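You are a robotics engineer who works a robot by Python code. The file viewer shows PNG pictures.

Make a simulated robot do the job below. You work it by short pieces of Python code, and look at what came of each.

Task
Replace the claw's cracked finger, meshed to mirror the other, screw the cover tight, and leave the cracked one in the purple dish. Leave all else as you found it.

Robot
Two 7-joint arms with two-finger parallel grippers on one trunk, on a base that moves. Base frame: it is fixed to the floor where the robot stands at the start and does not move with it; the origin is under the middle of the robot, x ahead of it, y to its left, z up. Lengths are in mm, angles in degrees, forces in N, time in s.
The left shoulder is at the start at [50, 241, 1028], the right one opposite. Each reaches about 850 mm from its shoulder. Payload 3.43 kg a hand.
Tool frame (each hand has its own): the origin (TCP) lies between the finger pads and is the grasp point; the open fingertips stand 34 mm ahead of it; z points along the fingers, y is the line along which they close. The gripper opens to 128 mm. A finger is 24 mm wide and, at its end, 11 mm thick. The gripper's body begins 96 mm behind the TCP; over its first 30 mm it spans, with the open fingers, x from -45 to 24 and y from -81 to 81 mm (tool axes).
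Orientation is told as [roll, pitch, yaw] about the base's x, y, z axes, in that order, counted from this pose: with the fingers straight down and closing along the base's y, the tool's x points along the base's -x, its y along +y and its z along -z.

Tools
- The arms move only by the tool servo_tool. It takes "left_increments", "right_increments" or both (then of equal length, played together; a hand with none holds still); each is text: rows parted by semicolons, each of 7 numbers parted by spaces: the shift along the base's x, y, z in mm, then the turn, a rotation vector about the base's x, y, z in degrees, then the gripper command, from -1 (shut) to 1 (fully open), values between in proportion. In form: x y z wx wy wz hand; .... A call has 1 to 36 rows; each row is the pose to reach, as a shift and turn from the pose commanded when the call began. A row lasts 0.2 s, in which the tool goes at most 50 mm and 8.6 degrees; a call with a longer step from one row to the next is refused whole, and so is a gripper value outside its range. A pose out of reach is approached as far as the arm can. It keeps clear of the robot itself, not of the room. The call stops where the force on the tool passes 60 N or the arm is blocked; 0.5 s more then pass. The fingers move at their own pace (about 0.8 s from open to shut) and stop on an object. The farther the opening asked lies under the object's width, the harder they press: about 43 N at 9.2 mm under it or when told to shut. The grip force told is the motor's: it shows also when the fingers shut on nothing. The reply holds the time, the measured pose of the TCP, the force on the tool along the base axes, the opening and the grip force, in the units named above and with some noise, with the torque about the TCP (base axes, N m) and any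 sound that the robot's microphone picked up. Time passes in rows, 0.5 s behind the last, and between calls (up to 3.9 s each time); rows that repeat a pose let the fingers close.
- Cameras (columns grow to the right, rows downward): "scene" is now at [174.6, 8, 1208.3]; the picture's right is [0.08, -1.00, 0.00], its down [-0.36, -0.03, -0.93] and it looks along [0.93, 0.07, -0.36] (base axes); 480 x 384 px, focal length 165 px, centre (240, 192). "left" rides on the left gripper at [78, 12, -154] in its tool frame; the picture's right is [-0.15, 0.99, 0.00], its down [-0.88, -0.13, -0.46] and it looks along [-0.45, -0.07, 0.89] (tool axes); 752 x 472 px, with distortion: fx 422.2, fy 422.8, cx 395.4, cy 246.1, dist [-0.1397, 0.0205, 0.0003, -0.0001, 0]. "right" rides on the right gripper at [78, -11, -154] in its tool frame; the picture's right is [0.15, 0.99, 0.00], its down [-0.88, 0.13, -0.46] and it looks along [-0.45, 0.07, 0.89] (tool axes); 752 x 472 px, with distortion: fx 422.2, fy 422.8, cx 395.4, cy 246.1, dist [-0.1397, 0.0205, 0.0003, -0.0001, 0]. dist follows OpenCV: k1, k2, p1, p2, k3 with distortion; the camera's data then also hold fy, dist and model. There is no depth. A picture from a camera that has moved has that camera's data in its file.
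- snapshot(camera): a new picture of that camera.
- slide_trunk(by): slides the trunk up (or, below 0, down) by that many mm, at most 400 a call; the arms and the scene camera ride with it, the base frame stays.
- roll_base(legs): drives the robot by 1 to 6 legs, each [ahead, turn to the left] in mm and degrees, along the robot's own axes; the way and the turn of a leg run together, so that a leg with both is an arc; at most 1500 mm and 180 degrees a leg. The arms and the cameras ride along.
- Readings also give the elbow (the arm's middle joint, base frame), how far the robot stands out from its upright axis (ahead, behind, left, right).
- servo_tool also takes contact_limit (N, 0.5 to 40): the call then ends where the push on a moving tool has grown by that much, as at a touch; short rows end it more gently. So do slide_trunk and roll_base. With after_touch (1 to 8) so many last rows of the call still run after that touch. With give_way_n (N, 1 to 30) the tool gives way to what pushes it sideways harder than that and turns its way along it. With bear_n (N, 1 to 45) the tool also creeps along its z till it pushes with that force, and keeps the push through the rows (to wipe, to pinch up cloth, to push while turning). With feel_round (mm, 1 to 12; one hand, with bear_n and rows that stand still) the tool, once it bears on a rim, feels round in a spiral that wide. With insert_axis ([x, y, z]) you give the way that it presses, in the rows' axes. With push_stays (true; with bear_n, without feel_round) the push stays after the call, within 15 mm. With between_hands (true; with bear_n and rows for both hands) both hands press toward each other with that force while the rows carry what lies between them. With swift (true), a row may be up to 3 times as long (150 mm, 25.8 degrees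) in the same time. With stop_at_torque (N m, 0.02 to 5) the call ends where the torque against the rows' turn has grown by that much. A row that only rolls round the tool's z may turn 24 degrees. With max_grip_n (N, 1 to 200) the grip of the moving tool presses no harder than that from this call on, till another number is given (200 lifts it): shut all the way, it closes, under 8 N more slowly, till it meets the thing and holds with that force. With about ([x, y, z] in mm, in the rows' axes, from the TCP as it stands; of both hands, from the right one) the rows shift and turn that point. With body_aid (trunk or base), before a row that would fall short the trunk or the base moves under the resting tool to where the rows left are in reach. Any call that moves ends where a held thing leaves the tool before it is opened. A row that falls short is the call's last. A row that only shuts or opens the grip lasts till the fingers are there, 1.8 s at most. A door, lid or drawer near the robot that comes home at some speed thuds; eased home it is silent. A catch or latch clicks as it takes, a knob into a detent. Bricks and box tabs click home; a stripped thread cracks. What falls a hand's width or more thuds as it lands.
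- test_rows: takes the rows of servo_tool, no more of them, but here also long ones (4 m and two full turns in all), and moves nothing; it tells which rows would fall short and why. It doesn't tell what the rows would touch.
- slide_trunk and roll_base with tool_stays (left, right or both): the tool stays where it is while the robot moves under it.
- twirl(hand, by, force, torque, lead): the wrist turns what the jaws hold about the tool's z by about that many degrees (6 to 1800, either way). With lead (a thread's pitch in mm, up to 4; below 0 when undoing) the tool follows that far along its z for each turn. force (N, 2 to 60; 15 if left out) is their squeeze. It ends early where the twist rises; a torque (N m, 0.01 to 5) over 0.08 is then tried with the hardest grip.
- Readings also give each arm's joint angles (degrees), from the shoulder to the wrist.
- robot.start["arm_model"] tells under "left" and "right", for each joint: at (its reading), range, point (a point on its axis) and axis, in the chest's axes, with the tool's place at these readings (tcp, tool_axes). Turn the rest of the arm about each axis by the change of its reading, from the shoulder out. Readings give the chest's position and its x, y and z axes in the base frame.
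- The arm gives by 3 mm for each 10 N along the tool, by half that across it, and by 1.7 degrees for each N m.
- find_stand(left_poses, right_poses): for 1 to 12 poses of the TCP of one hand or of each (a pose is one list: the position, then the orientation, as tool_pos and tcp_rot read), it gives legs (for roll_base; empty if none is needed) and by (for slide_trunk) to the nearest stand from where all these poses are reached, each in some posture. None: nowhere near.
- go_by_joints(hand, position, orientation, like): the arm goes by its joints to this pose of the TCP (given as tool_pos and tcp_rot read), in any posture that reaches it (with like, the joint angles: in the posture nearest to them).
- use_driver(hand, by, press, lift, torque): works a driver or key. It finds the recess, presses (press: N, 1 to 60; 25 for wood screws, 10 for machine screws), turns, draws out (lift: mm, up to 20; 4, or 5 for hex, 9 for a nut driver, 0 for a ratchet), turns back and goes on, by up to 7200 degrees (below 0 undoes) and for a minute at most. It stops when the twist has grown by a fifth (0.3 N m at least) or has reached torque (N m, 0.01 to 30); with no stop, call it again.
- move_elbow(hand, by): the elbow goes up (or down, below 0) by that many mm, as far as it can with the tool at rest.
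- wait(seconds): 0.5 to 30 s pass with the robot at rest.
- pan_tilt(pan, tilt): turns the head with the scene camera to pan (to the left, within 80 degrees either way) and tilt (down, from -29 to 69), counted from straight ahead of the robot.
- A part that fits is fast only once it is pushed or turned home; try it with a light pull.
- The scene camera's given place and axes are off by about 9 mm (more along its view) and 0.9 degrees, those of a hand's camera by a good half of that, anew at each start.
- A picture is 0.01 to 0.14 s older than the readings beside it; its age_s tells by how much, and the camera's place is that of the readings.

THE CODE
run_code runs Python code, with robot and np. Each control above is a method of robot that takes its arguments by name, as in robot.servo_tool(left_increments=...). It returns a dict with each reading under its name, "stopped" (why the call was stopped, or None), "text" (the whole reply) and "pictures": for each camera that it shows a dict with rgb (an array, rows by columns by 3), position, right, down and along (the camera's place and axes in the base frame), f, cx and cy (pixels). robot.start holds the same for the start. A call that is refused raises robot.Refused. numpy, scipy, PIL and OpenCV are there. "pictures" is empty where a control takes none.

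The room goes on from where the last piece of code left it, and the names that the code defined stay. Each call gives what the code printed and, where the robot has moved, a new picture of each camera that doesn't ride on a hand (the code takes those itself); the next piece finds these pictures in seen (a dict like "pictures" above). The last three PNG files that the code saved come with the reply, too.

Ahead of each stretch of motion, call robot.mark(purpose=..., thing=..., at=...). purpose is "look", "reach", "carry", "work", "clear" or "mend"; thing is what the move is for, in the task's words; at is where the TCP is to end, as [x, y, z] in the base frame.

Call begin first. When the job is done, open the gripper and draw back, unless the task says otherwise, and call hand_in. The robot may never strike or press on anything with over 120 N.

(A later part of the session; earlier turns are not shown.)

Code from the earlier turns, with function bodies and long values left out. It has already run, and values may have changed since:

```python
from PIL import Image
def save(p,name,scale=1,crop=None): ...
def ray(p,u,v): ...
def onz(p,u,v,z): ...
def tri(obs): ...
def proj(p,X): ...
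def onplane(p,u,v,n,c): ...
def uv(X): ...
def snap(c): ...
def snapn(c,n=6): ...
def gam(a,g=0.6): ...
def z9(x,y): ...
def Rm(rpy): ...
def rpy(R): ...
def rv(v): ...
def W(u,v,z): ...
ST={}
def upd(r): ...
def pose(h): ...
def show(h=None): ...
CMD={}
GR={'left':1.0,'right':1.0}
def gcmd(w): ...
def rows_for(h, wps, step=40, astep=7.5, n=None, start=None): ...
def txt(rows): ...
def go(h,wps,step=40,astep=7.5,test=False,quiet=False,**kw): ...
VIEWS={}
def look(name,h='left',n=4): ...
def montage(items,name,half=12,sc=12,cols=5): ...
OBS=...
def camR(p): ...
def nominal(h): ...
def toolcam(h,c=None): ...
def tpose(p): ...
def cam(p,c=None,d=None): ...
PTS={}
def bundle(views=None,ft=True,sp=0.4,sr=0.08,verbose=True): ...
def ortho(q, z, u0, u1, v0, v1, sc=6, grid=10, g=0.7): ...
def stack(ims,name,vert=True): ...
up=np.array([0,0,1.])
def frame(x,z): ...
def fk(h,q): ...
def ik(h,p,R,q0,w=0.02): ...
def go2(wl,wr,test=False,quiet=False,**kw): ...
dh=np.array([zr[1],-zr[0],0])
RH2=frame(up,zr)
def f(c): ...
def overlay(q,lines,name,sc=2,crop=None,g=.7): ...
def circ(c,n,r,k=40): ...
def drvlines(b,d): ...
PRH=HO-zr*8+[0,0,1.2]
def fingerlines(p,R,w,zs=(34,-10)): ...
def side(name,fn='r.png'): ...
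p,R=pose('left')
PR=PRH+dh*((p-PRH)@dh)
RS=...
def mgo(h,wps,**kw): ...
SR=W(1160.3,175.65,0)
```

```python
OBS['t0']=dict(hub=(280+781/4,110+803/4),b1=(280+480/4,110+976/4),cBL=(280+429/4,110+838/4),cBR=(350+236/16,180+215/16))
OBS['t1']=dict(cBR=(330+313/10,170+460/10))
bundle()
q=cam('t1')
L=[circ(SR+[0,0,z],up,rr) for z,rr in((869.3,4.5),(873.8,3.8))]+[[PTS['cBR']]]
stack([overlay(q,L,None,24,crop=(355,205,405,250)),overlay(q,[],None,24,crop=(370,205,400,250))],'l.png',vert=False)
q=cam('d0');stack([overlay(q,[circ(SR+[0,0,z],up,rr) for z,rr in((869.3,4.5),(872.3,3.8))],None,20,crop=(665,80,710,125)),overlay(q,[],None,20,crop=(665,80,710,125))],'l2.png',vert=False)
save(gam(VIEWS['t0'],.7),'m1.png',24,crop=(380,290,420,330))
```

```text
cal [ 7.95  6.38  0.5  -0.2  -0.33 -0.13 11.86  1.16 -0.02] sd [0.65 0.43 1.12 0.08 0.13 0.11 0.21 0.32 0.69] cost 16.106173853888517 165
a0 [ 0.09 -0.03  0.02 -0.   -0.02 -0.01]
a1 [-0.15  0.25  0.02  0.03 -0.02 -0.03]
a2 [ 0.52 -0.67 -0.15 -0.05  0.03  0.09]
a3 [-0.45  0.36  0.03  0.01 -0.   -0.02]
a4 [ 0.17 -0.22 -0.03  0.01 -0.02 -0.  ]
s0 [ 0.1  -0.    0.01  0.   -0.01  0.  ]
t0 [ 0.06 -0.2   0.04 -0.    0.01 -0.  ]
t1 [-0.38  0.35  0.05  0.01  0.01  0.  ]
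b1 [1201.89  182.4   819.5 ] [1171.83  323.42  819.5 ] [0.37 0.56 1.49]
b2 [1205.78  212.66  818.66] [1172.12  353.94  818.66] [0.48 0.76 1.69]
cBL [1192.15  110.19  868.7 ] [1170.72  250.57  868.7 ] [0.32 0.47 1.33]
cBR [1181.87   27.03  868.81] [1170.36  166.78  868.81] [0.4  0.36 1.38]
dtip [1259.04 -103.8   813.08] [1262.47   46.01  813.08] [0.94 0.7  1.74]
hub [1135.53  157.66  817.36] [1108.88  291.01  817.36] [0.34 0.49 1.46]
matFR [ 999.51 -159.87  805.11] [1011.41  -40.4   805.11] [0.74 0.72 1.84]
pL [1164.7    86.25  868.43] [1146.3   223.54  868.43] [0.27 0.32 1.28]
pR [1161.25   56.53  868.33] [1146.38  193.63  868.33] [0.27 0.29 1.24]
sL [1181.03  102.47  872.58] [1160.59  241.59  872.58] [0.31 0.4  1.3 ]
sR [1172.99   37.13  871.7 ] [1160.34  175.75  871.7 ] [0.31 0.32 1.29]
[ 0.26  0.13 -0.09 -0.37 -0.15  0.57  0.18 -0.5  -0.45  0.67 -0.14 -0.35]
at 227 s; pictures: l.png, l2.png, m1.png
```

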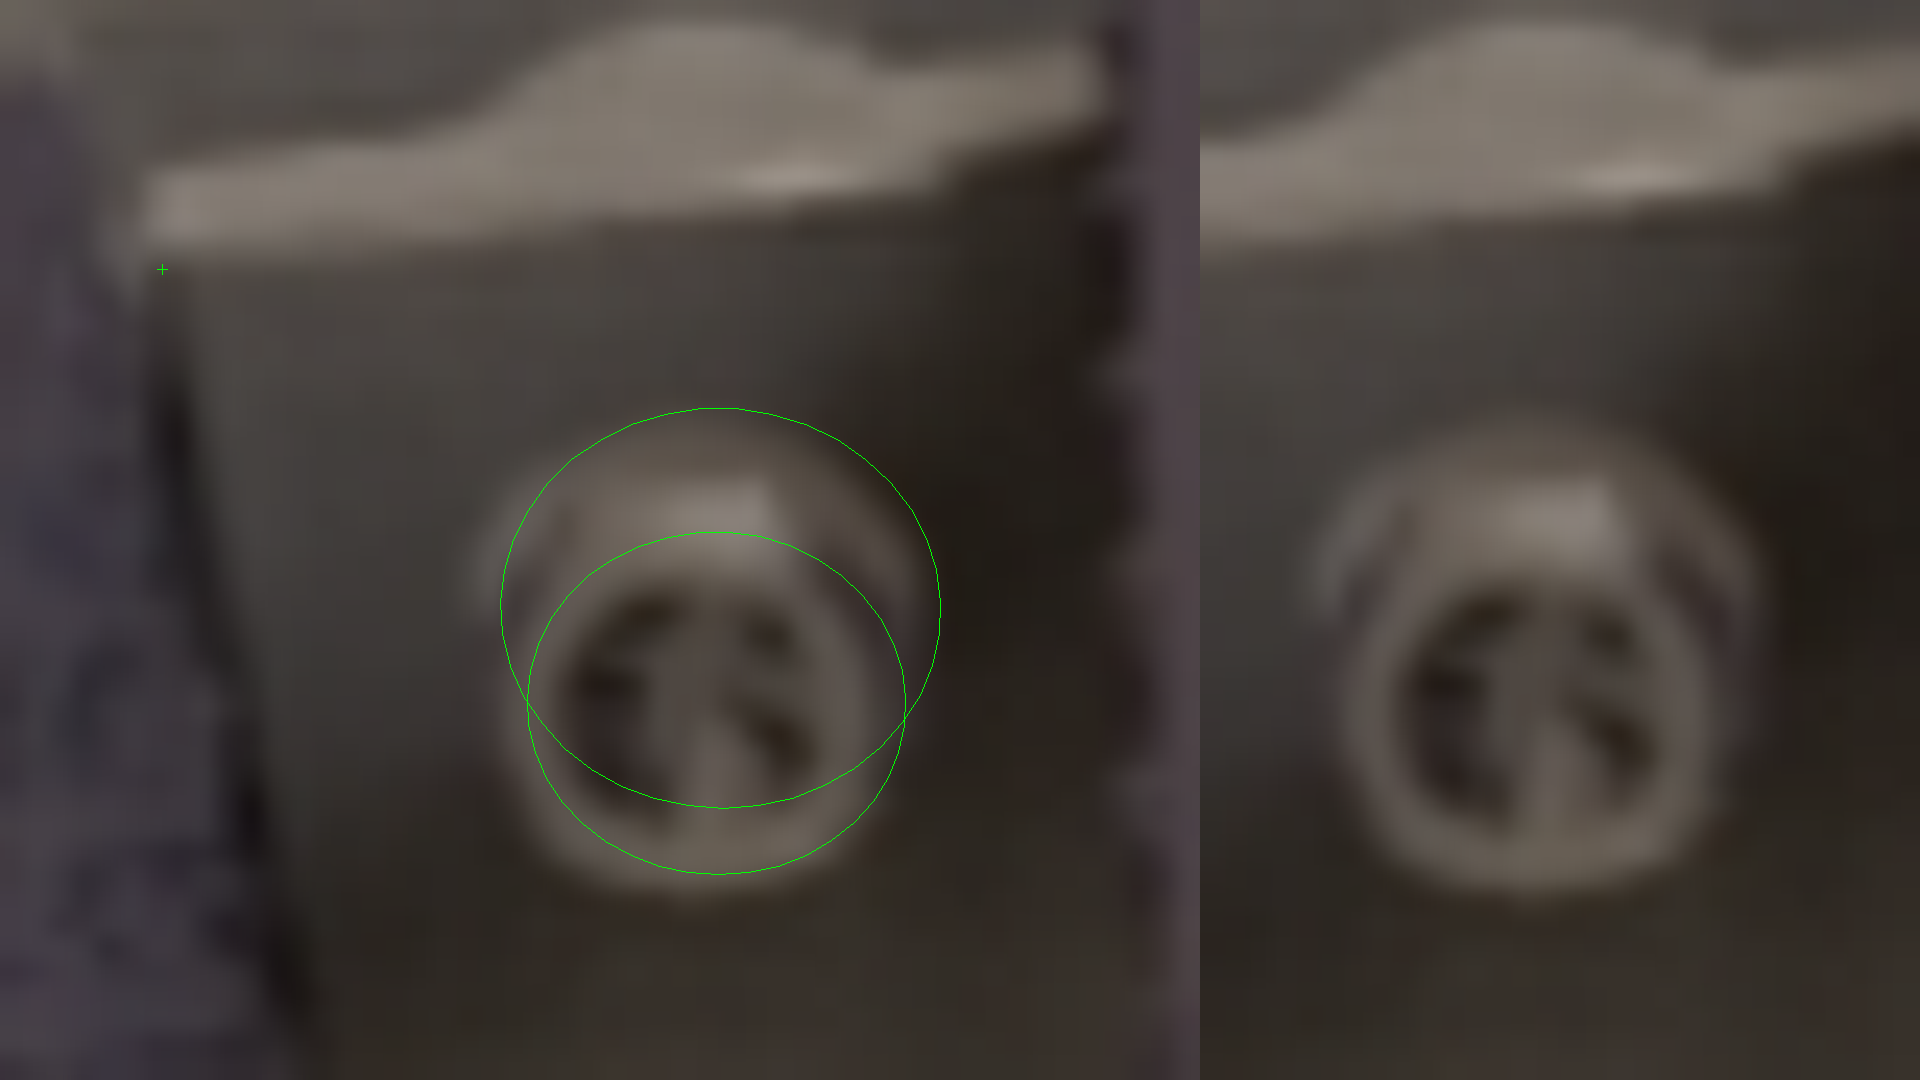

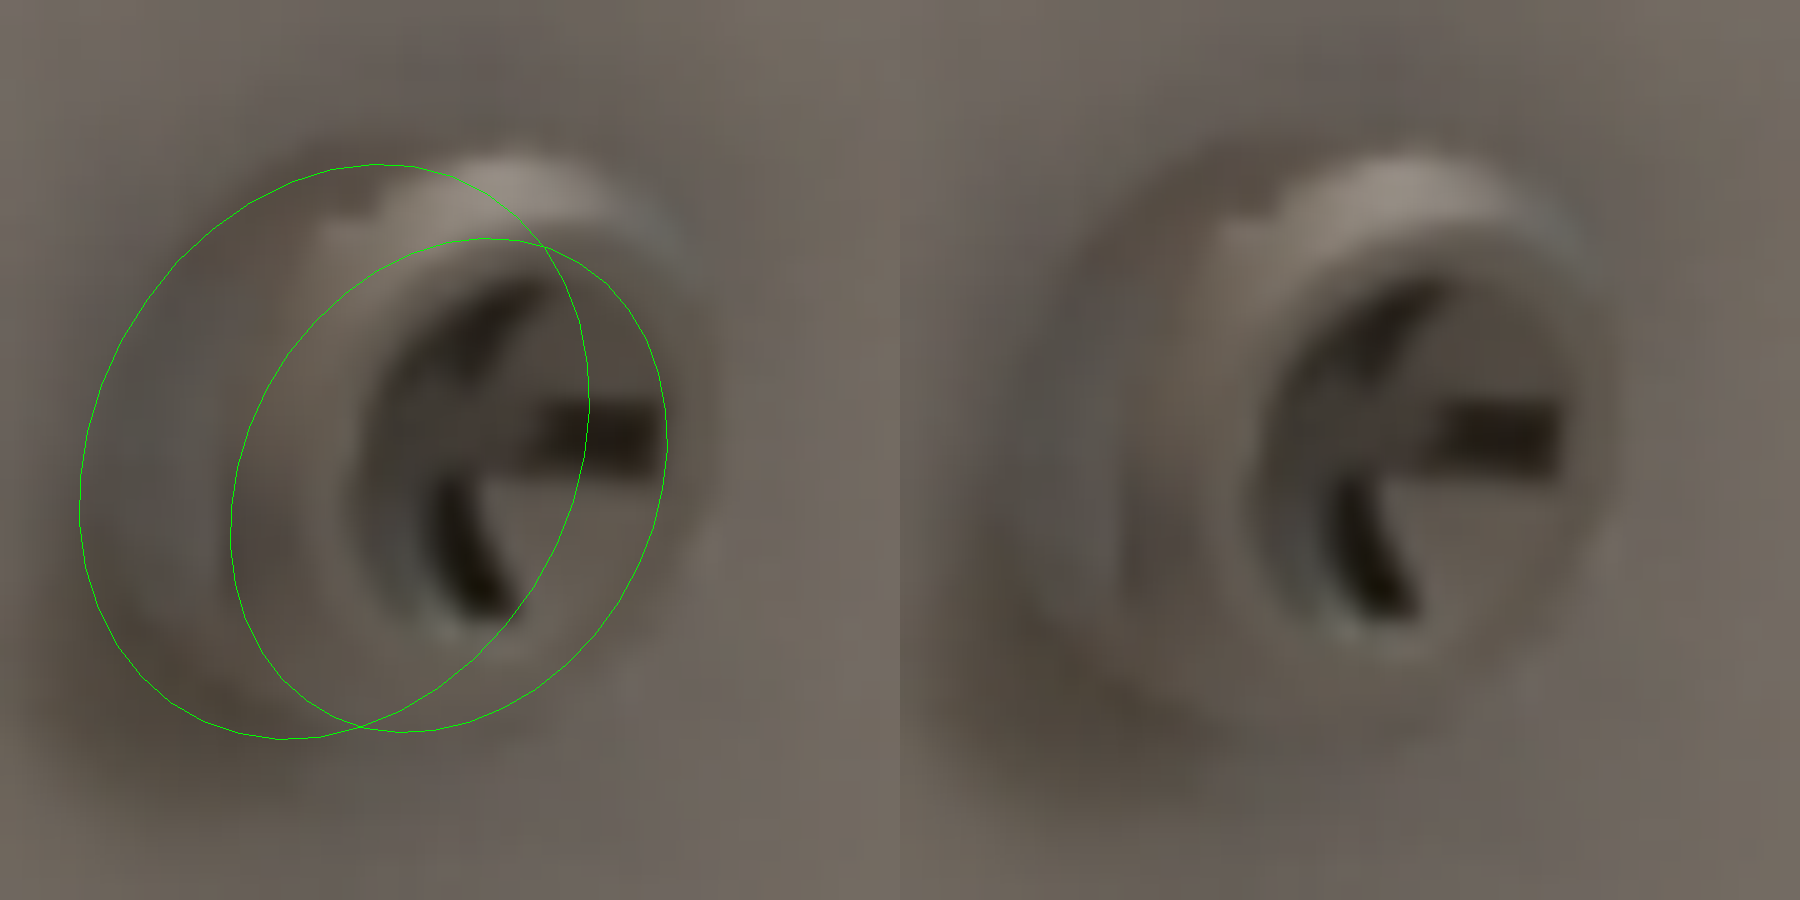

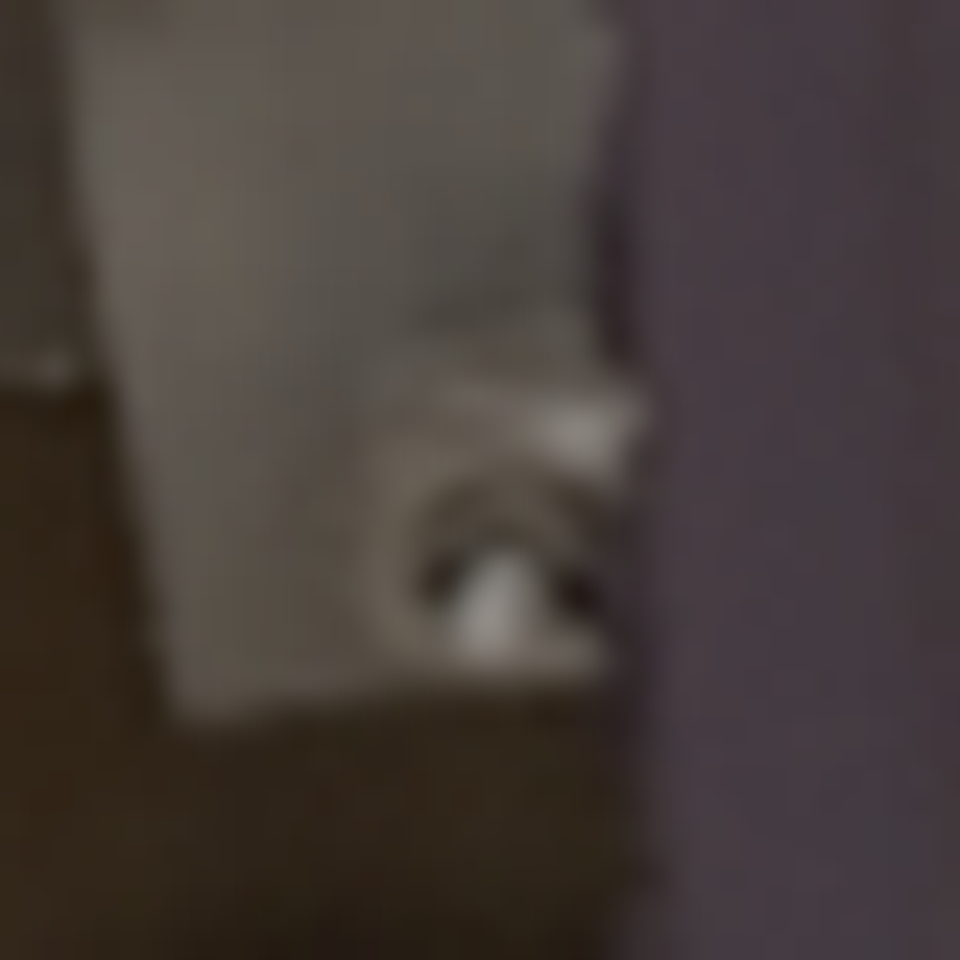

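```python
X=onz(cam(VIEWS['t1']),355+695/24,205+708/24,873.6);print(uv(X))
SRm=X*[1,1,0]
def rel(h,d,rot=(0,0,0),g=None,n=1,**kw):
    g=GR[h] if g is None else g
    rows=[list(np.array(d,float)*(i+1)/n)+list(np.array(rot,float)*(i+1)/n)+[g] for i in range(n)]
    return raw(h,rows,**kw)
def raw(h,rows,quiet=False,**kw):
    r=upd(robot.servo_tool(**{h+'_increments':txt(rows)},**kw));GR[h]=rows[-1][6];CMD.pop(h,None)
    if not quiet: show(h)
    return r
p,R=pose('left');d=SRm+[0,0,905.3]-p;d[2]+=0.5
rel('left',d,n=2)
print('err',uv(pose('left')[0]-SRm))
```

```text
[1161.17  175.42  873.6 ]
left pos [1171.8, 37.1, 905.8] uv [1159.16  175.58  905.8 ] rot [-0.1, 0.4, 83.6] F [-0.1, 0.4, -0.1] T [-0.02, -0.03, -0.01] w 19.7 g 0.1 
   J [86.2, 78.6, -92.9, 89.5, -90.4, 83.1, -56.5] elbow uv [ 900.42  325.3  1178.  ]
stopped None clock 228.1 chest [555.3, -194.2, 1183.2]
  > left joints allow a turn about the tool's z of: [110.0, -220.0]
  > stops so far: 1
err [ -2.01   0.16 905.8 ]
at 228 s; pictures: scene
```

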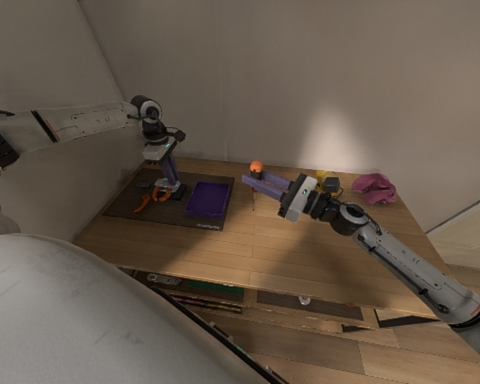

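```python
d=W(1.6,0,-0.5)
raw('left',[list(d)+[0,0,0,gcmd(20)],list(d)+[0,0,0,-1],list(d)+[0,0,0,-1]],max_grip_n=20)
look('t2');save(gam(VIEWS['t2'],.6),'l.png',10,crop=(330,170,450,280))
```

```text
left pos [1173.6, 38.7, 903.7] uv [1160.76  177.39  903.7 ] rot [0.1, 0.3, 83.1] F [-2.9, -1.0, 0.8] T [0.03, 0.09, -0.02] w 7.6 g 28.7 
   J [86.0, 78.4, -92.9, 89.2, -90.4, 83.1, -57.2] elbow uv [ 903.    323.09 1176.9 ]
stopped None clock 229.6 chest [555.0, -194.2, 1183.2]
  > left_mean force: [-2.77, 0.3, 0.21]
  > right_mean force: [-0.15, 0.23, 0.02]
  > left joints allow a turn about the tool's z of: [110.0, -220.0]
  > stops so far: 1
at 230 s; pictures: scene, l.png
```

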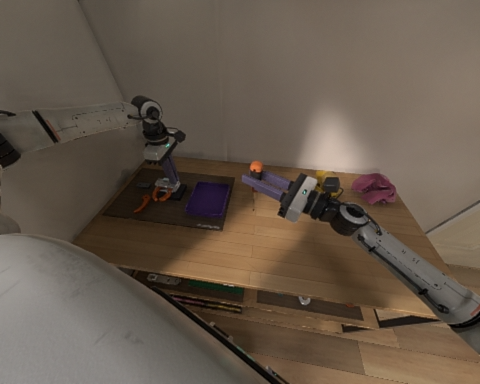

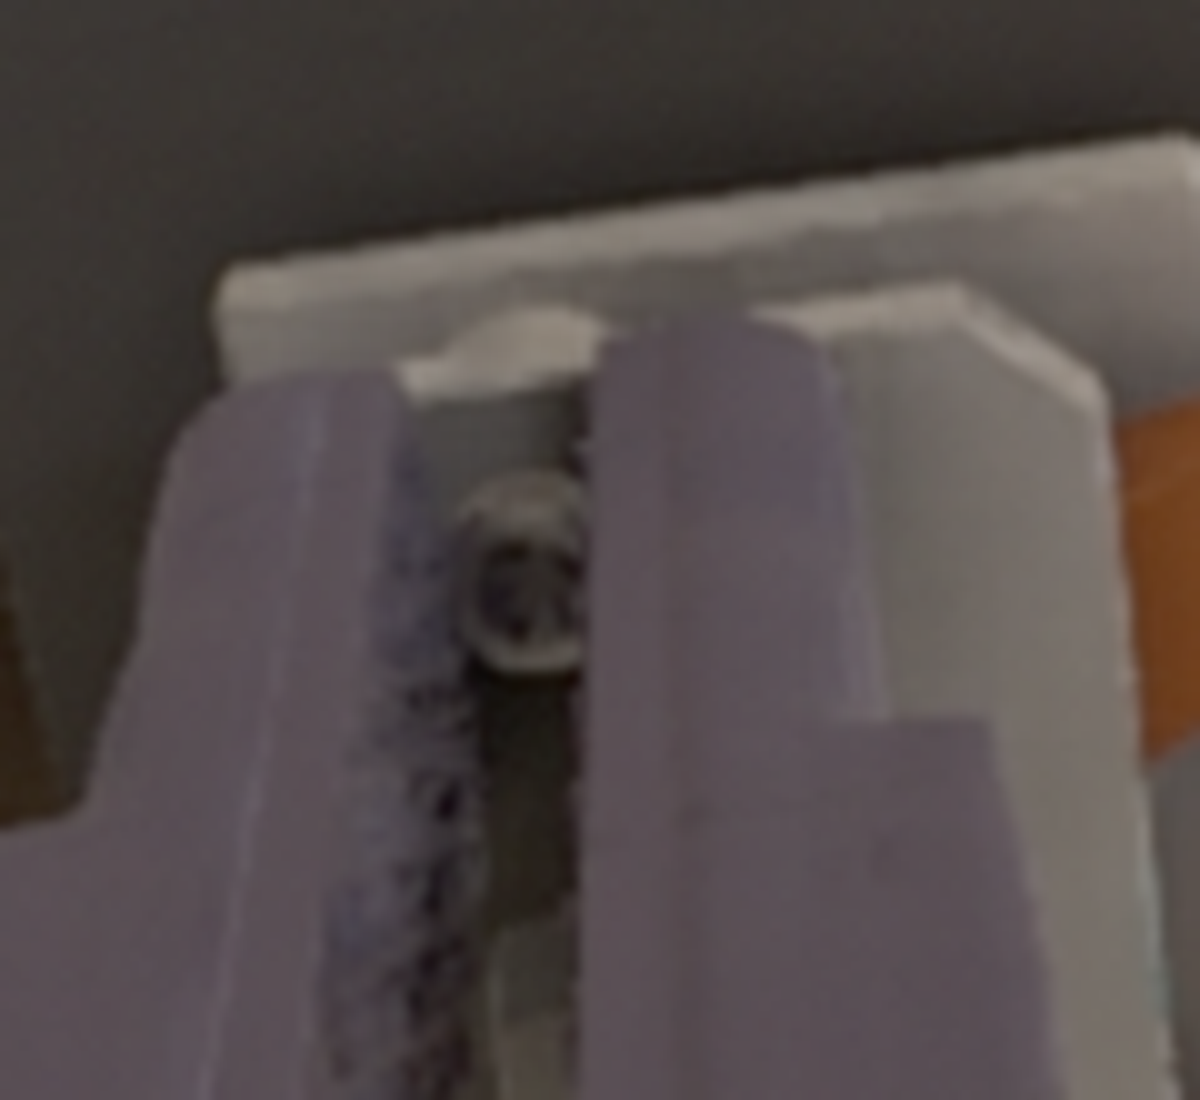

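```python
X=onz(cam(VIEWS['t2']),330+531/10,170+592/10,873.6);print(uv(X))
robot.mark(purpose='mend',thing='cover screw',at=list(SRm+[0,0,905.3]))
d=W(-0.3,-1.8,1.2);g=gcmd(14)
raw('left',[[0,0,0,0,0,0,g],list(d/2)+[0,0,-8,g],list(d)+[0,0,-16,g],list(d)+[0,0,-24,g]])
print('err',uv(pose('left')[0]-SRm))
look('t3');q=cam('t3');p,R=pose('left');overlay(q,[[[p[0],p[1],873.6]]],'l.png',12,crop=(345,190,425,270),g=.6)
```

```text
[1160.81  176.59  873.6 ]
left pos [1175.0, 35.3, 906.6] uv [1162.55  174.18  906.6 ] rot [-0.2, 0.3, 59.1] F [-0.5, -0.7, 0.8] T [0.03, -0.03, 0.0] w 13.9 g 0.1 
   J [85.3, 78.0, -91.7, 88.9, -90.5, 83.6, -80.9] elbow uv [ 903.04  324.41 1175.7 ]
stopped None clock 231.2 chest [555.3, -194.2, 1183.2]
  > left joints allow a turn about the tool's z of: [90.0, -250.0]
  > stops so far: 1
err [  1.38  -1.25 906.6 ]
at 231 s; pictures: scene, l.png
```

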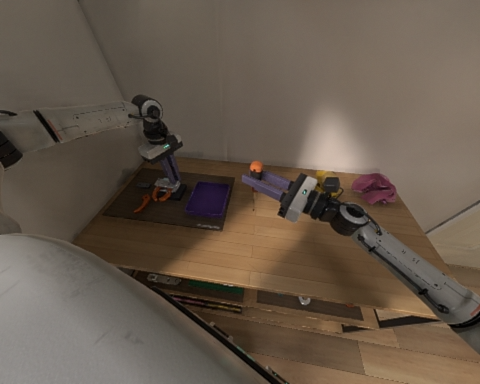

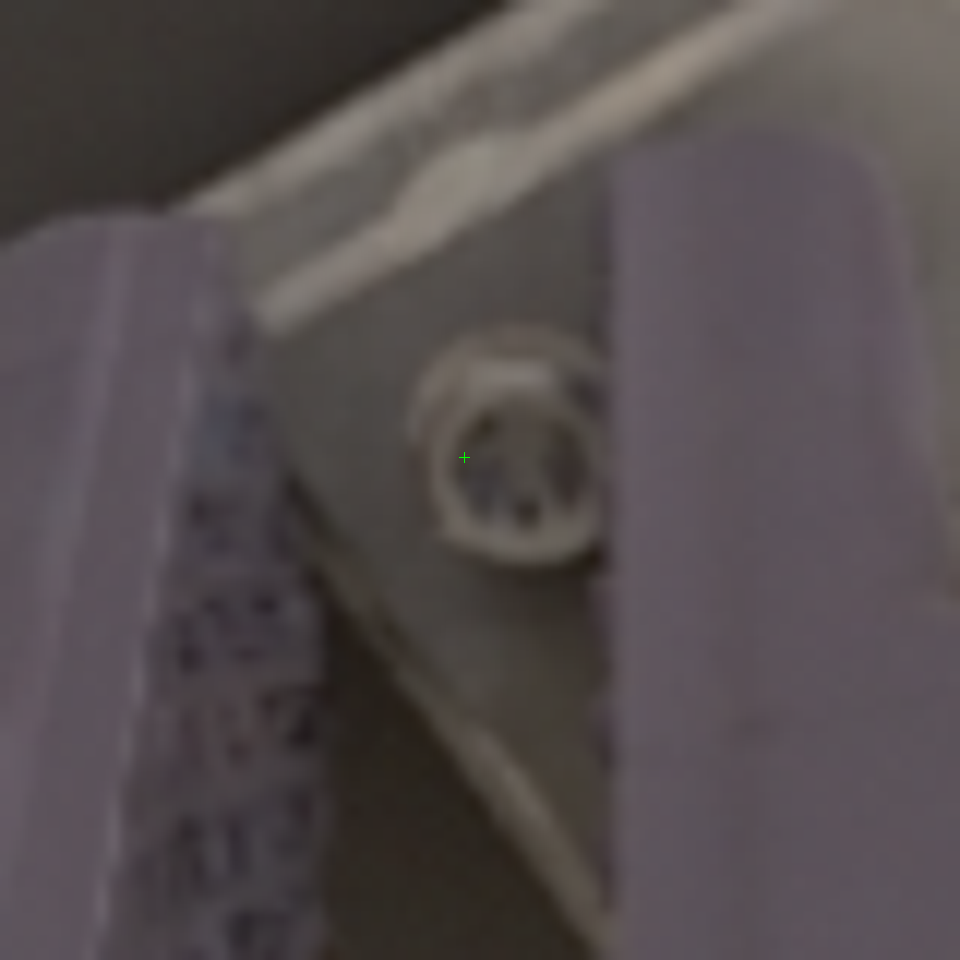

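```python
robot.mark(purpose='work',thing='cover screw',at=list(SRm+[0,0,906]))
raw('left',[[0,0,0,0,0,0,-1]])
if ST['left_grip_width']>5.5:
    d=list(W(-1.1,1.3,0.2))
    rows=[d+[0,0,0,-1]]+[d+[0,0,23.0*i,-1] for i in range(1,11)]
    d[2]+=1.8;rows+=[d+[0,0,230,-1]]
    raw('left',rows,stop_at_torque=0.35)
look('t4');q=cam('t4');p,R=pose('left');overlay(q,[[[p[0],p[1],874]]],'l.png',12,crop=(335,180,435,280),g=.6)
```

```text
left pos [1173.2, 36.1, 906.4] uv [1160.67  174.76  906.4 ] rot [0.0, 0.1, 59.2] F [-2.2, 2.8, 0.8] T [0.04, 0.12, 0.0] w 8.1 g 18.5 
   J [85.2, 78.2, -91.7, 89.5, -90.9, 83.6, -80.4] elbow uv [ 899.85  323.32 1173.3 ]
stopped None clock 232.2 chest [554.9, -194.0, 1183.2]
  > left_mean force: [-1.26, 0.97, 0.44]
  > right_mean force: [0.11, 0.11, -0.19]
  > left joints allow a turn about the tool's z of: [90.0, -250.0]
  > stops so far: 1
left pos [1173.8, 37.4, 906.6] uv [1161.11  176.12  906.6 ] rot [0.0, 0.6, -70.5] F [-0.1, 1.3, -1.5] T [0.08, 0.02, -0.03] w 8.0 g 18.3 
   J [82.6, 78.1, -88.7, 89.4, -91.8, 84.5, 150.1] elbow uv [ 901.8   320.43 1174.4 ]
stopped None clock 234.9 chest [555.9, -195.6, 1184.6]
  > left joints allow a turn about the tool's z of: [320.0, -20.0]
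  > stops so far: 1
at 235 s; pictures: scene, l.png
```

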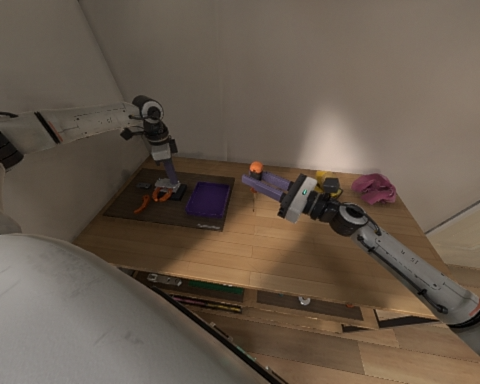

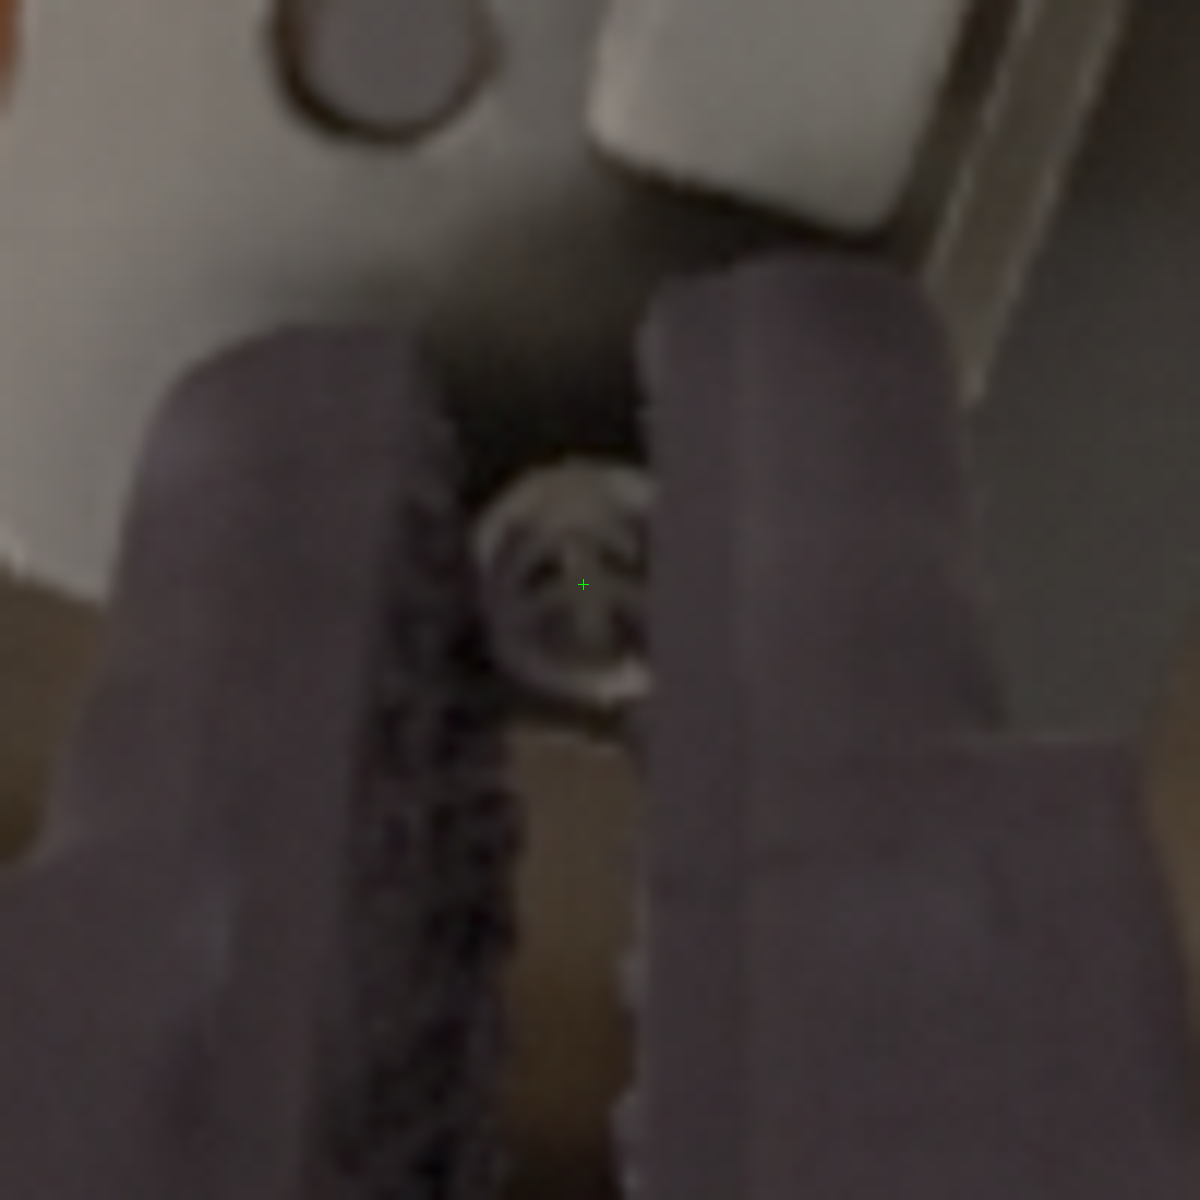

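```python
def yaw_now(): 
    y=ST['left_tcp_rot'][2];return y if y>-45 else y+360
def windback(S,z,yaw,w=13.6,lift=921.):
    # S: screw xy (measured coords); z: TCP height for the grip
    p,R=pose('left');g=gcmd(w);a=yaw-yaw_now();n=int(np.ceil(abs(a)/23.5));dz=lift-p[2]
    rows=[[0,0,0,0,0,0,g],[0,0,dz,0,0,0,g],[0,0,dz+1,0,0,np.sign(a)*3,g]]
    a0=np.sign(a)*3
    rows+=[[0,0,dz+1,0,0,a0+(a-a0)*(i+1)/n,g] for i in range(n)]
    raw('left',rows,quiet=True);p,R=pose('left');e=uv(p-S);print('above',e,ST['stopped'])
    d=(S-p)*0.6;d[2]=z-p[2]
    raw('left',[list(d*[1,1,k])+[0,0,0,g] for k in(.25,.5,.75,1)],contact_limit=4,quiet=True)
    p,R=pose('left');print('down',uv(p-S),'tool err',R.T@((S-p)*[1,1,0]),ST['stopped'],ST['left_ft_force'])
    return not ST['stopped']
def stroke(a,dz,tq=0.35):
    n=int(np.ceil(abs(a)/23.5));z0=pose('left')[0][2]
    rows=[[0,0,0,0,0,0,-1]]+[[0,0,0,0,0,a*(i+1)/n,-1] for i in range(n)]+[[0,0,dz,0,0,a,-1]]
    raw('left',rows,stop_at_torque=tq);print('rise',pose('left')[0][2]-z0)
SRm=W(1161.0,175.9,0)
if windback(SRm,906,-7):
    stroke(296,3.0)
look('t5');q=cam('t5');p,R=pose('left');overlay(q,[[[p[0],p[1],874]]],'l.png',12,crop=(335,180,435,280),g=.6)
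```

```text
above [  0.75  -0.91 923.  ] None
down [ -0.22   0.48 906.4 ] tool err [-0.22 -0.48  0.  ] None [-0.8, -0.2, 0.4]
left pos [1173.7, 37.2, 906.6] uv [1161.04  175.91  906.6 ] rot [-0.2, 0.1, -71.2] F [-0.4, -0.9, -3.8] T [-0.02, 0.03, -0.01] w 7.4 g 33.7 
   J [83.3, 78.3, -89.5, 89.4, -91.3, 84.0, 149.0] elbow uv [ 902.86  321.67 1176.4 ]
stopped None clock 243.8 chest [555.8, -195.8, 1184.9]
  > left joints allow a turn about the tool's z of: [320.0, -20.0]
  > stops so far: 1
rise 0.20000000000004547
at 244 s; pictures: scene, l.png
```

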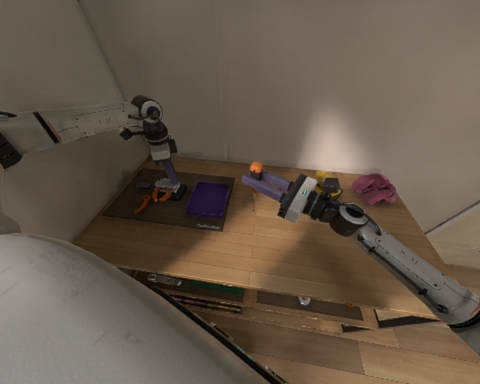

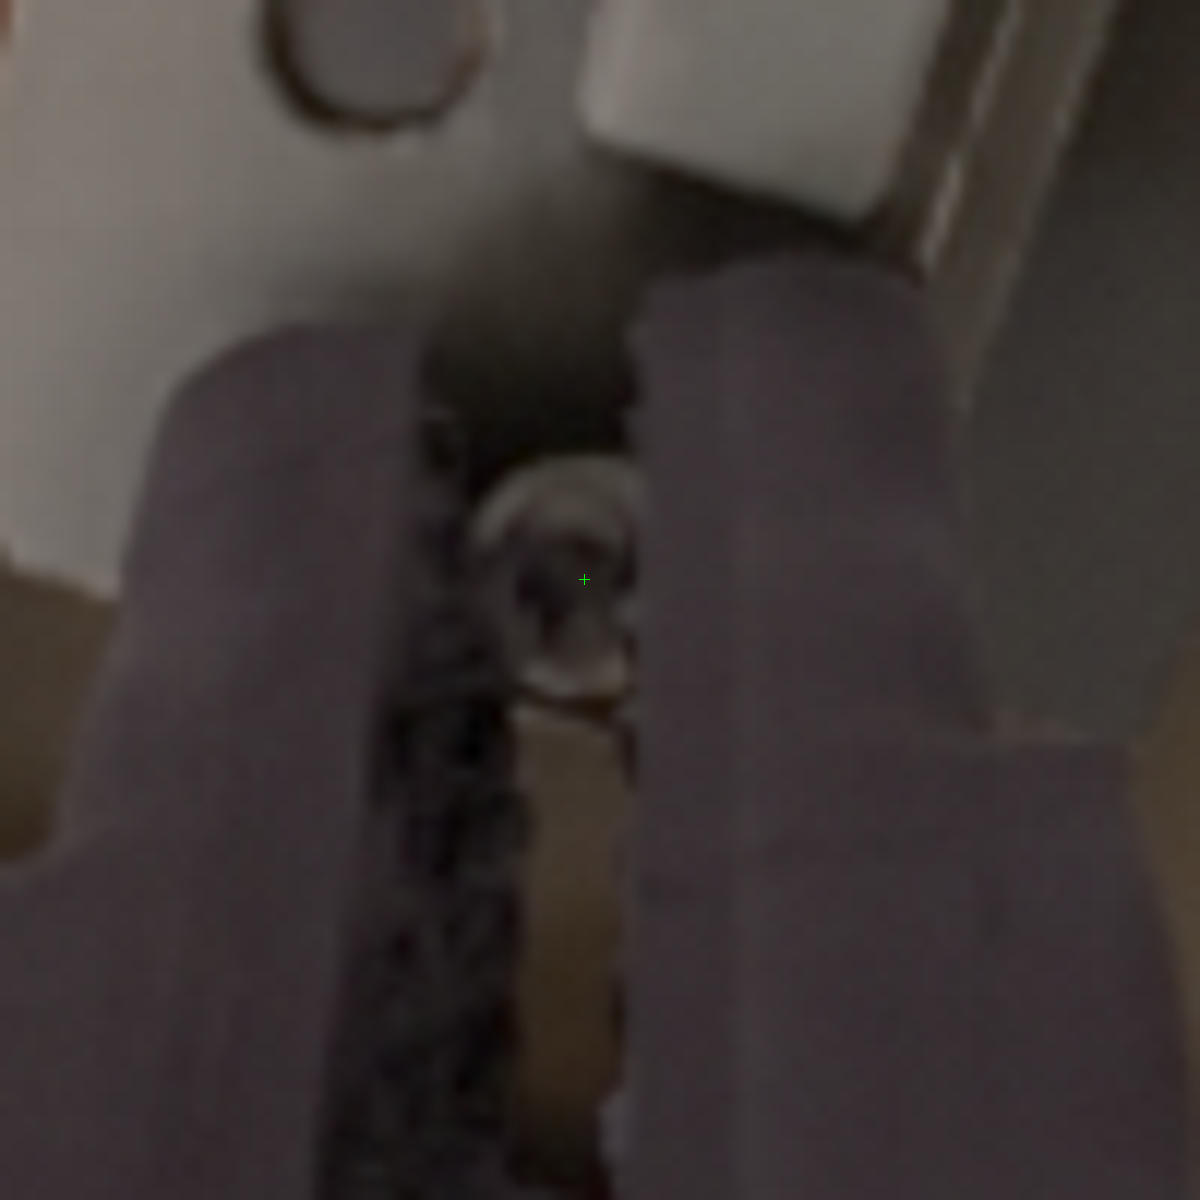

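```python
def stroke(a,dz,tq=0.35):
    n=int(np.ceil(abs(a)/23.5));z0=pose('left')[0][2]
    rows=[[0,0,0,0,0,0,-1]]+[[0,0,0,0,0,a*(i+1)/n,-1] for i in range(n)]+([[0,0,dz,0,0,a,-1]] if dz else [])
    raw('left',rows,stop_at_torque=tq,quiet=True);rise=pose('left')[0][2]-z0
    print('stroke: rise',round(rise,1),uv(pose('left')[0]),ST['left_tcp_rot'],'F',ST['left_ft_force'],'T',ST['left_wrist_torque'],'w',ST['left_grip_width'],ST['left_grasp_force'],ST['stopped'],[l for l in ST['text'].split('\n') if 'sound' in l or 'heard' in l])
    return rise
def gripview(name,z=None):
    look(name);q=cam(name);p,R=pose('left');return overlay(q,[[p+R@[0,0,31]]],None,8,crop=(345,180,425,280),g=.6)
ims=[];TURNS={'R':718+230+296,'L':851+293}
for k in range(2):
    if not windback(SRm,906.3+0.66*k,-7): break
    rise=stroke(296,3.0);TURNS['R']+=296;ims.append(gripview('t6_%d'%k))
    if ST['stopped'] or rise>1.7: break
stack(ims,'l.png',vert=False)
```

```text
above [ -0.16   0.79 925.2 ] None
down [  0.07  -1.1  905.6 ] tool err [ 0.08  1.09 -0.01] None [0.0, 0.3, 0.2]
stroke: rise 0.9 [1160.37  176.43  906.5 ] [0.1, 0.5, -71.0] F [0.7, -0.9, -4.1] T [-0.02, -0.07, 0.0] w 7.9 27.6 None []
above [  0.44  -1.66 923.5 ] None
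down [  0.14   1.73 908.2 ] tool err [ 0.13 -1.73  0.01] None [0.6, 0.0, 0.0]
stroke: rise 1.3 [1160.83  175.98  909.5 ] [-0.4, 0.3, -70.7] F [0.5, -3.3, -3.3] T [-0.09, -0.04, 0.0] w 7.9 17.0 None []
at 262 s; pictures: scene, l.png
```

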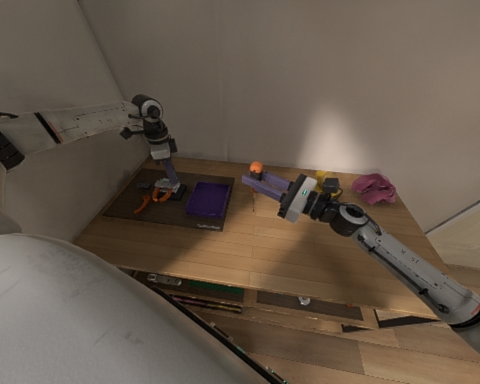

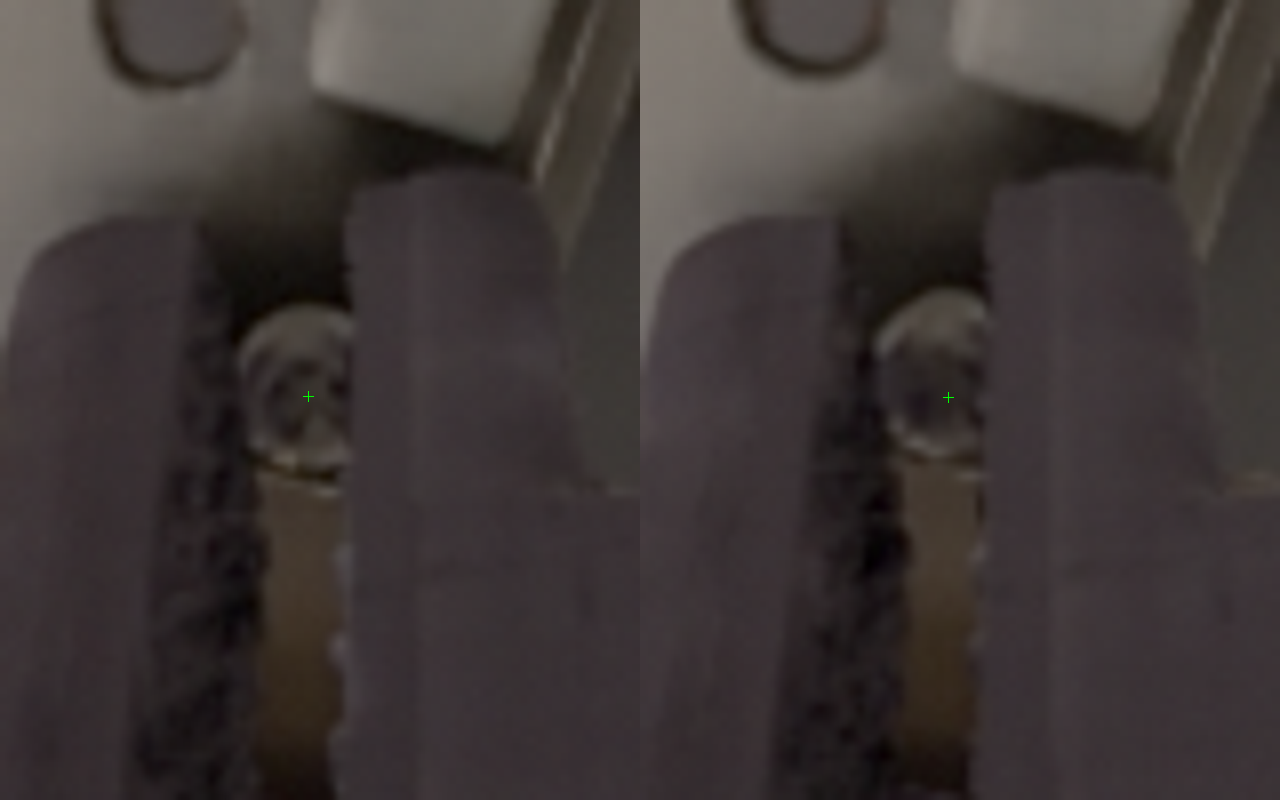

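```python
save(gam(VIEWS['t6_1'],.6),'l.png',2)
stack([ortho(k,868.5,1120,1180,160,260,sc=8) for k in('t4','t5')],'m1.png',vert=False)
stack([ortho(k,868.5,1120,1180,160,260,sc=8) for k in('t6_0','t6_1')],'m2.png',vert=False)
stack([Image.open('m1.png'),Image.open('m2.png')],'m1.png')
look('rt6','right',8);save(gam(VIEWS['rt6'],.7),'r.png',14,crop=(270,180,360,250))
save(gam(VIEWS['t6_1'],.6),'l.png',2)
```

```text
at 262 s; pictures: m1.png, r.png, l.png
```

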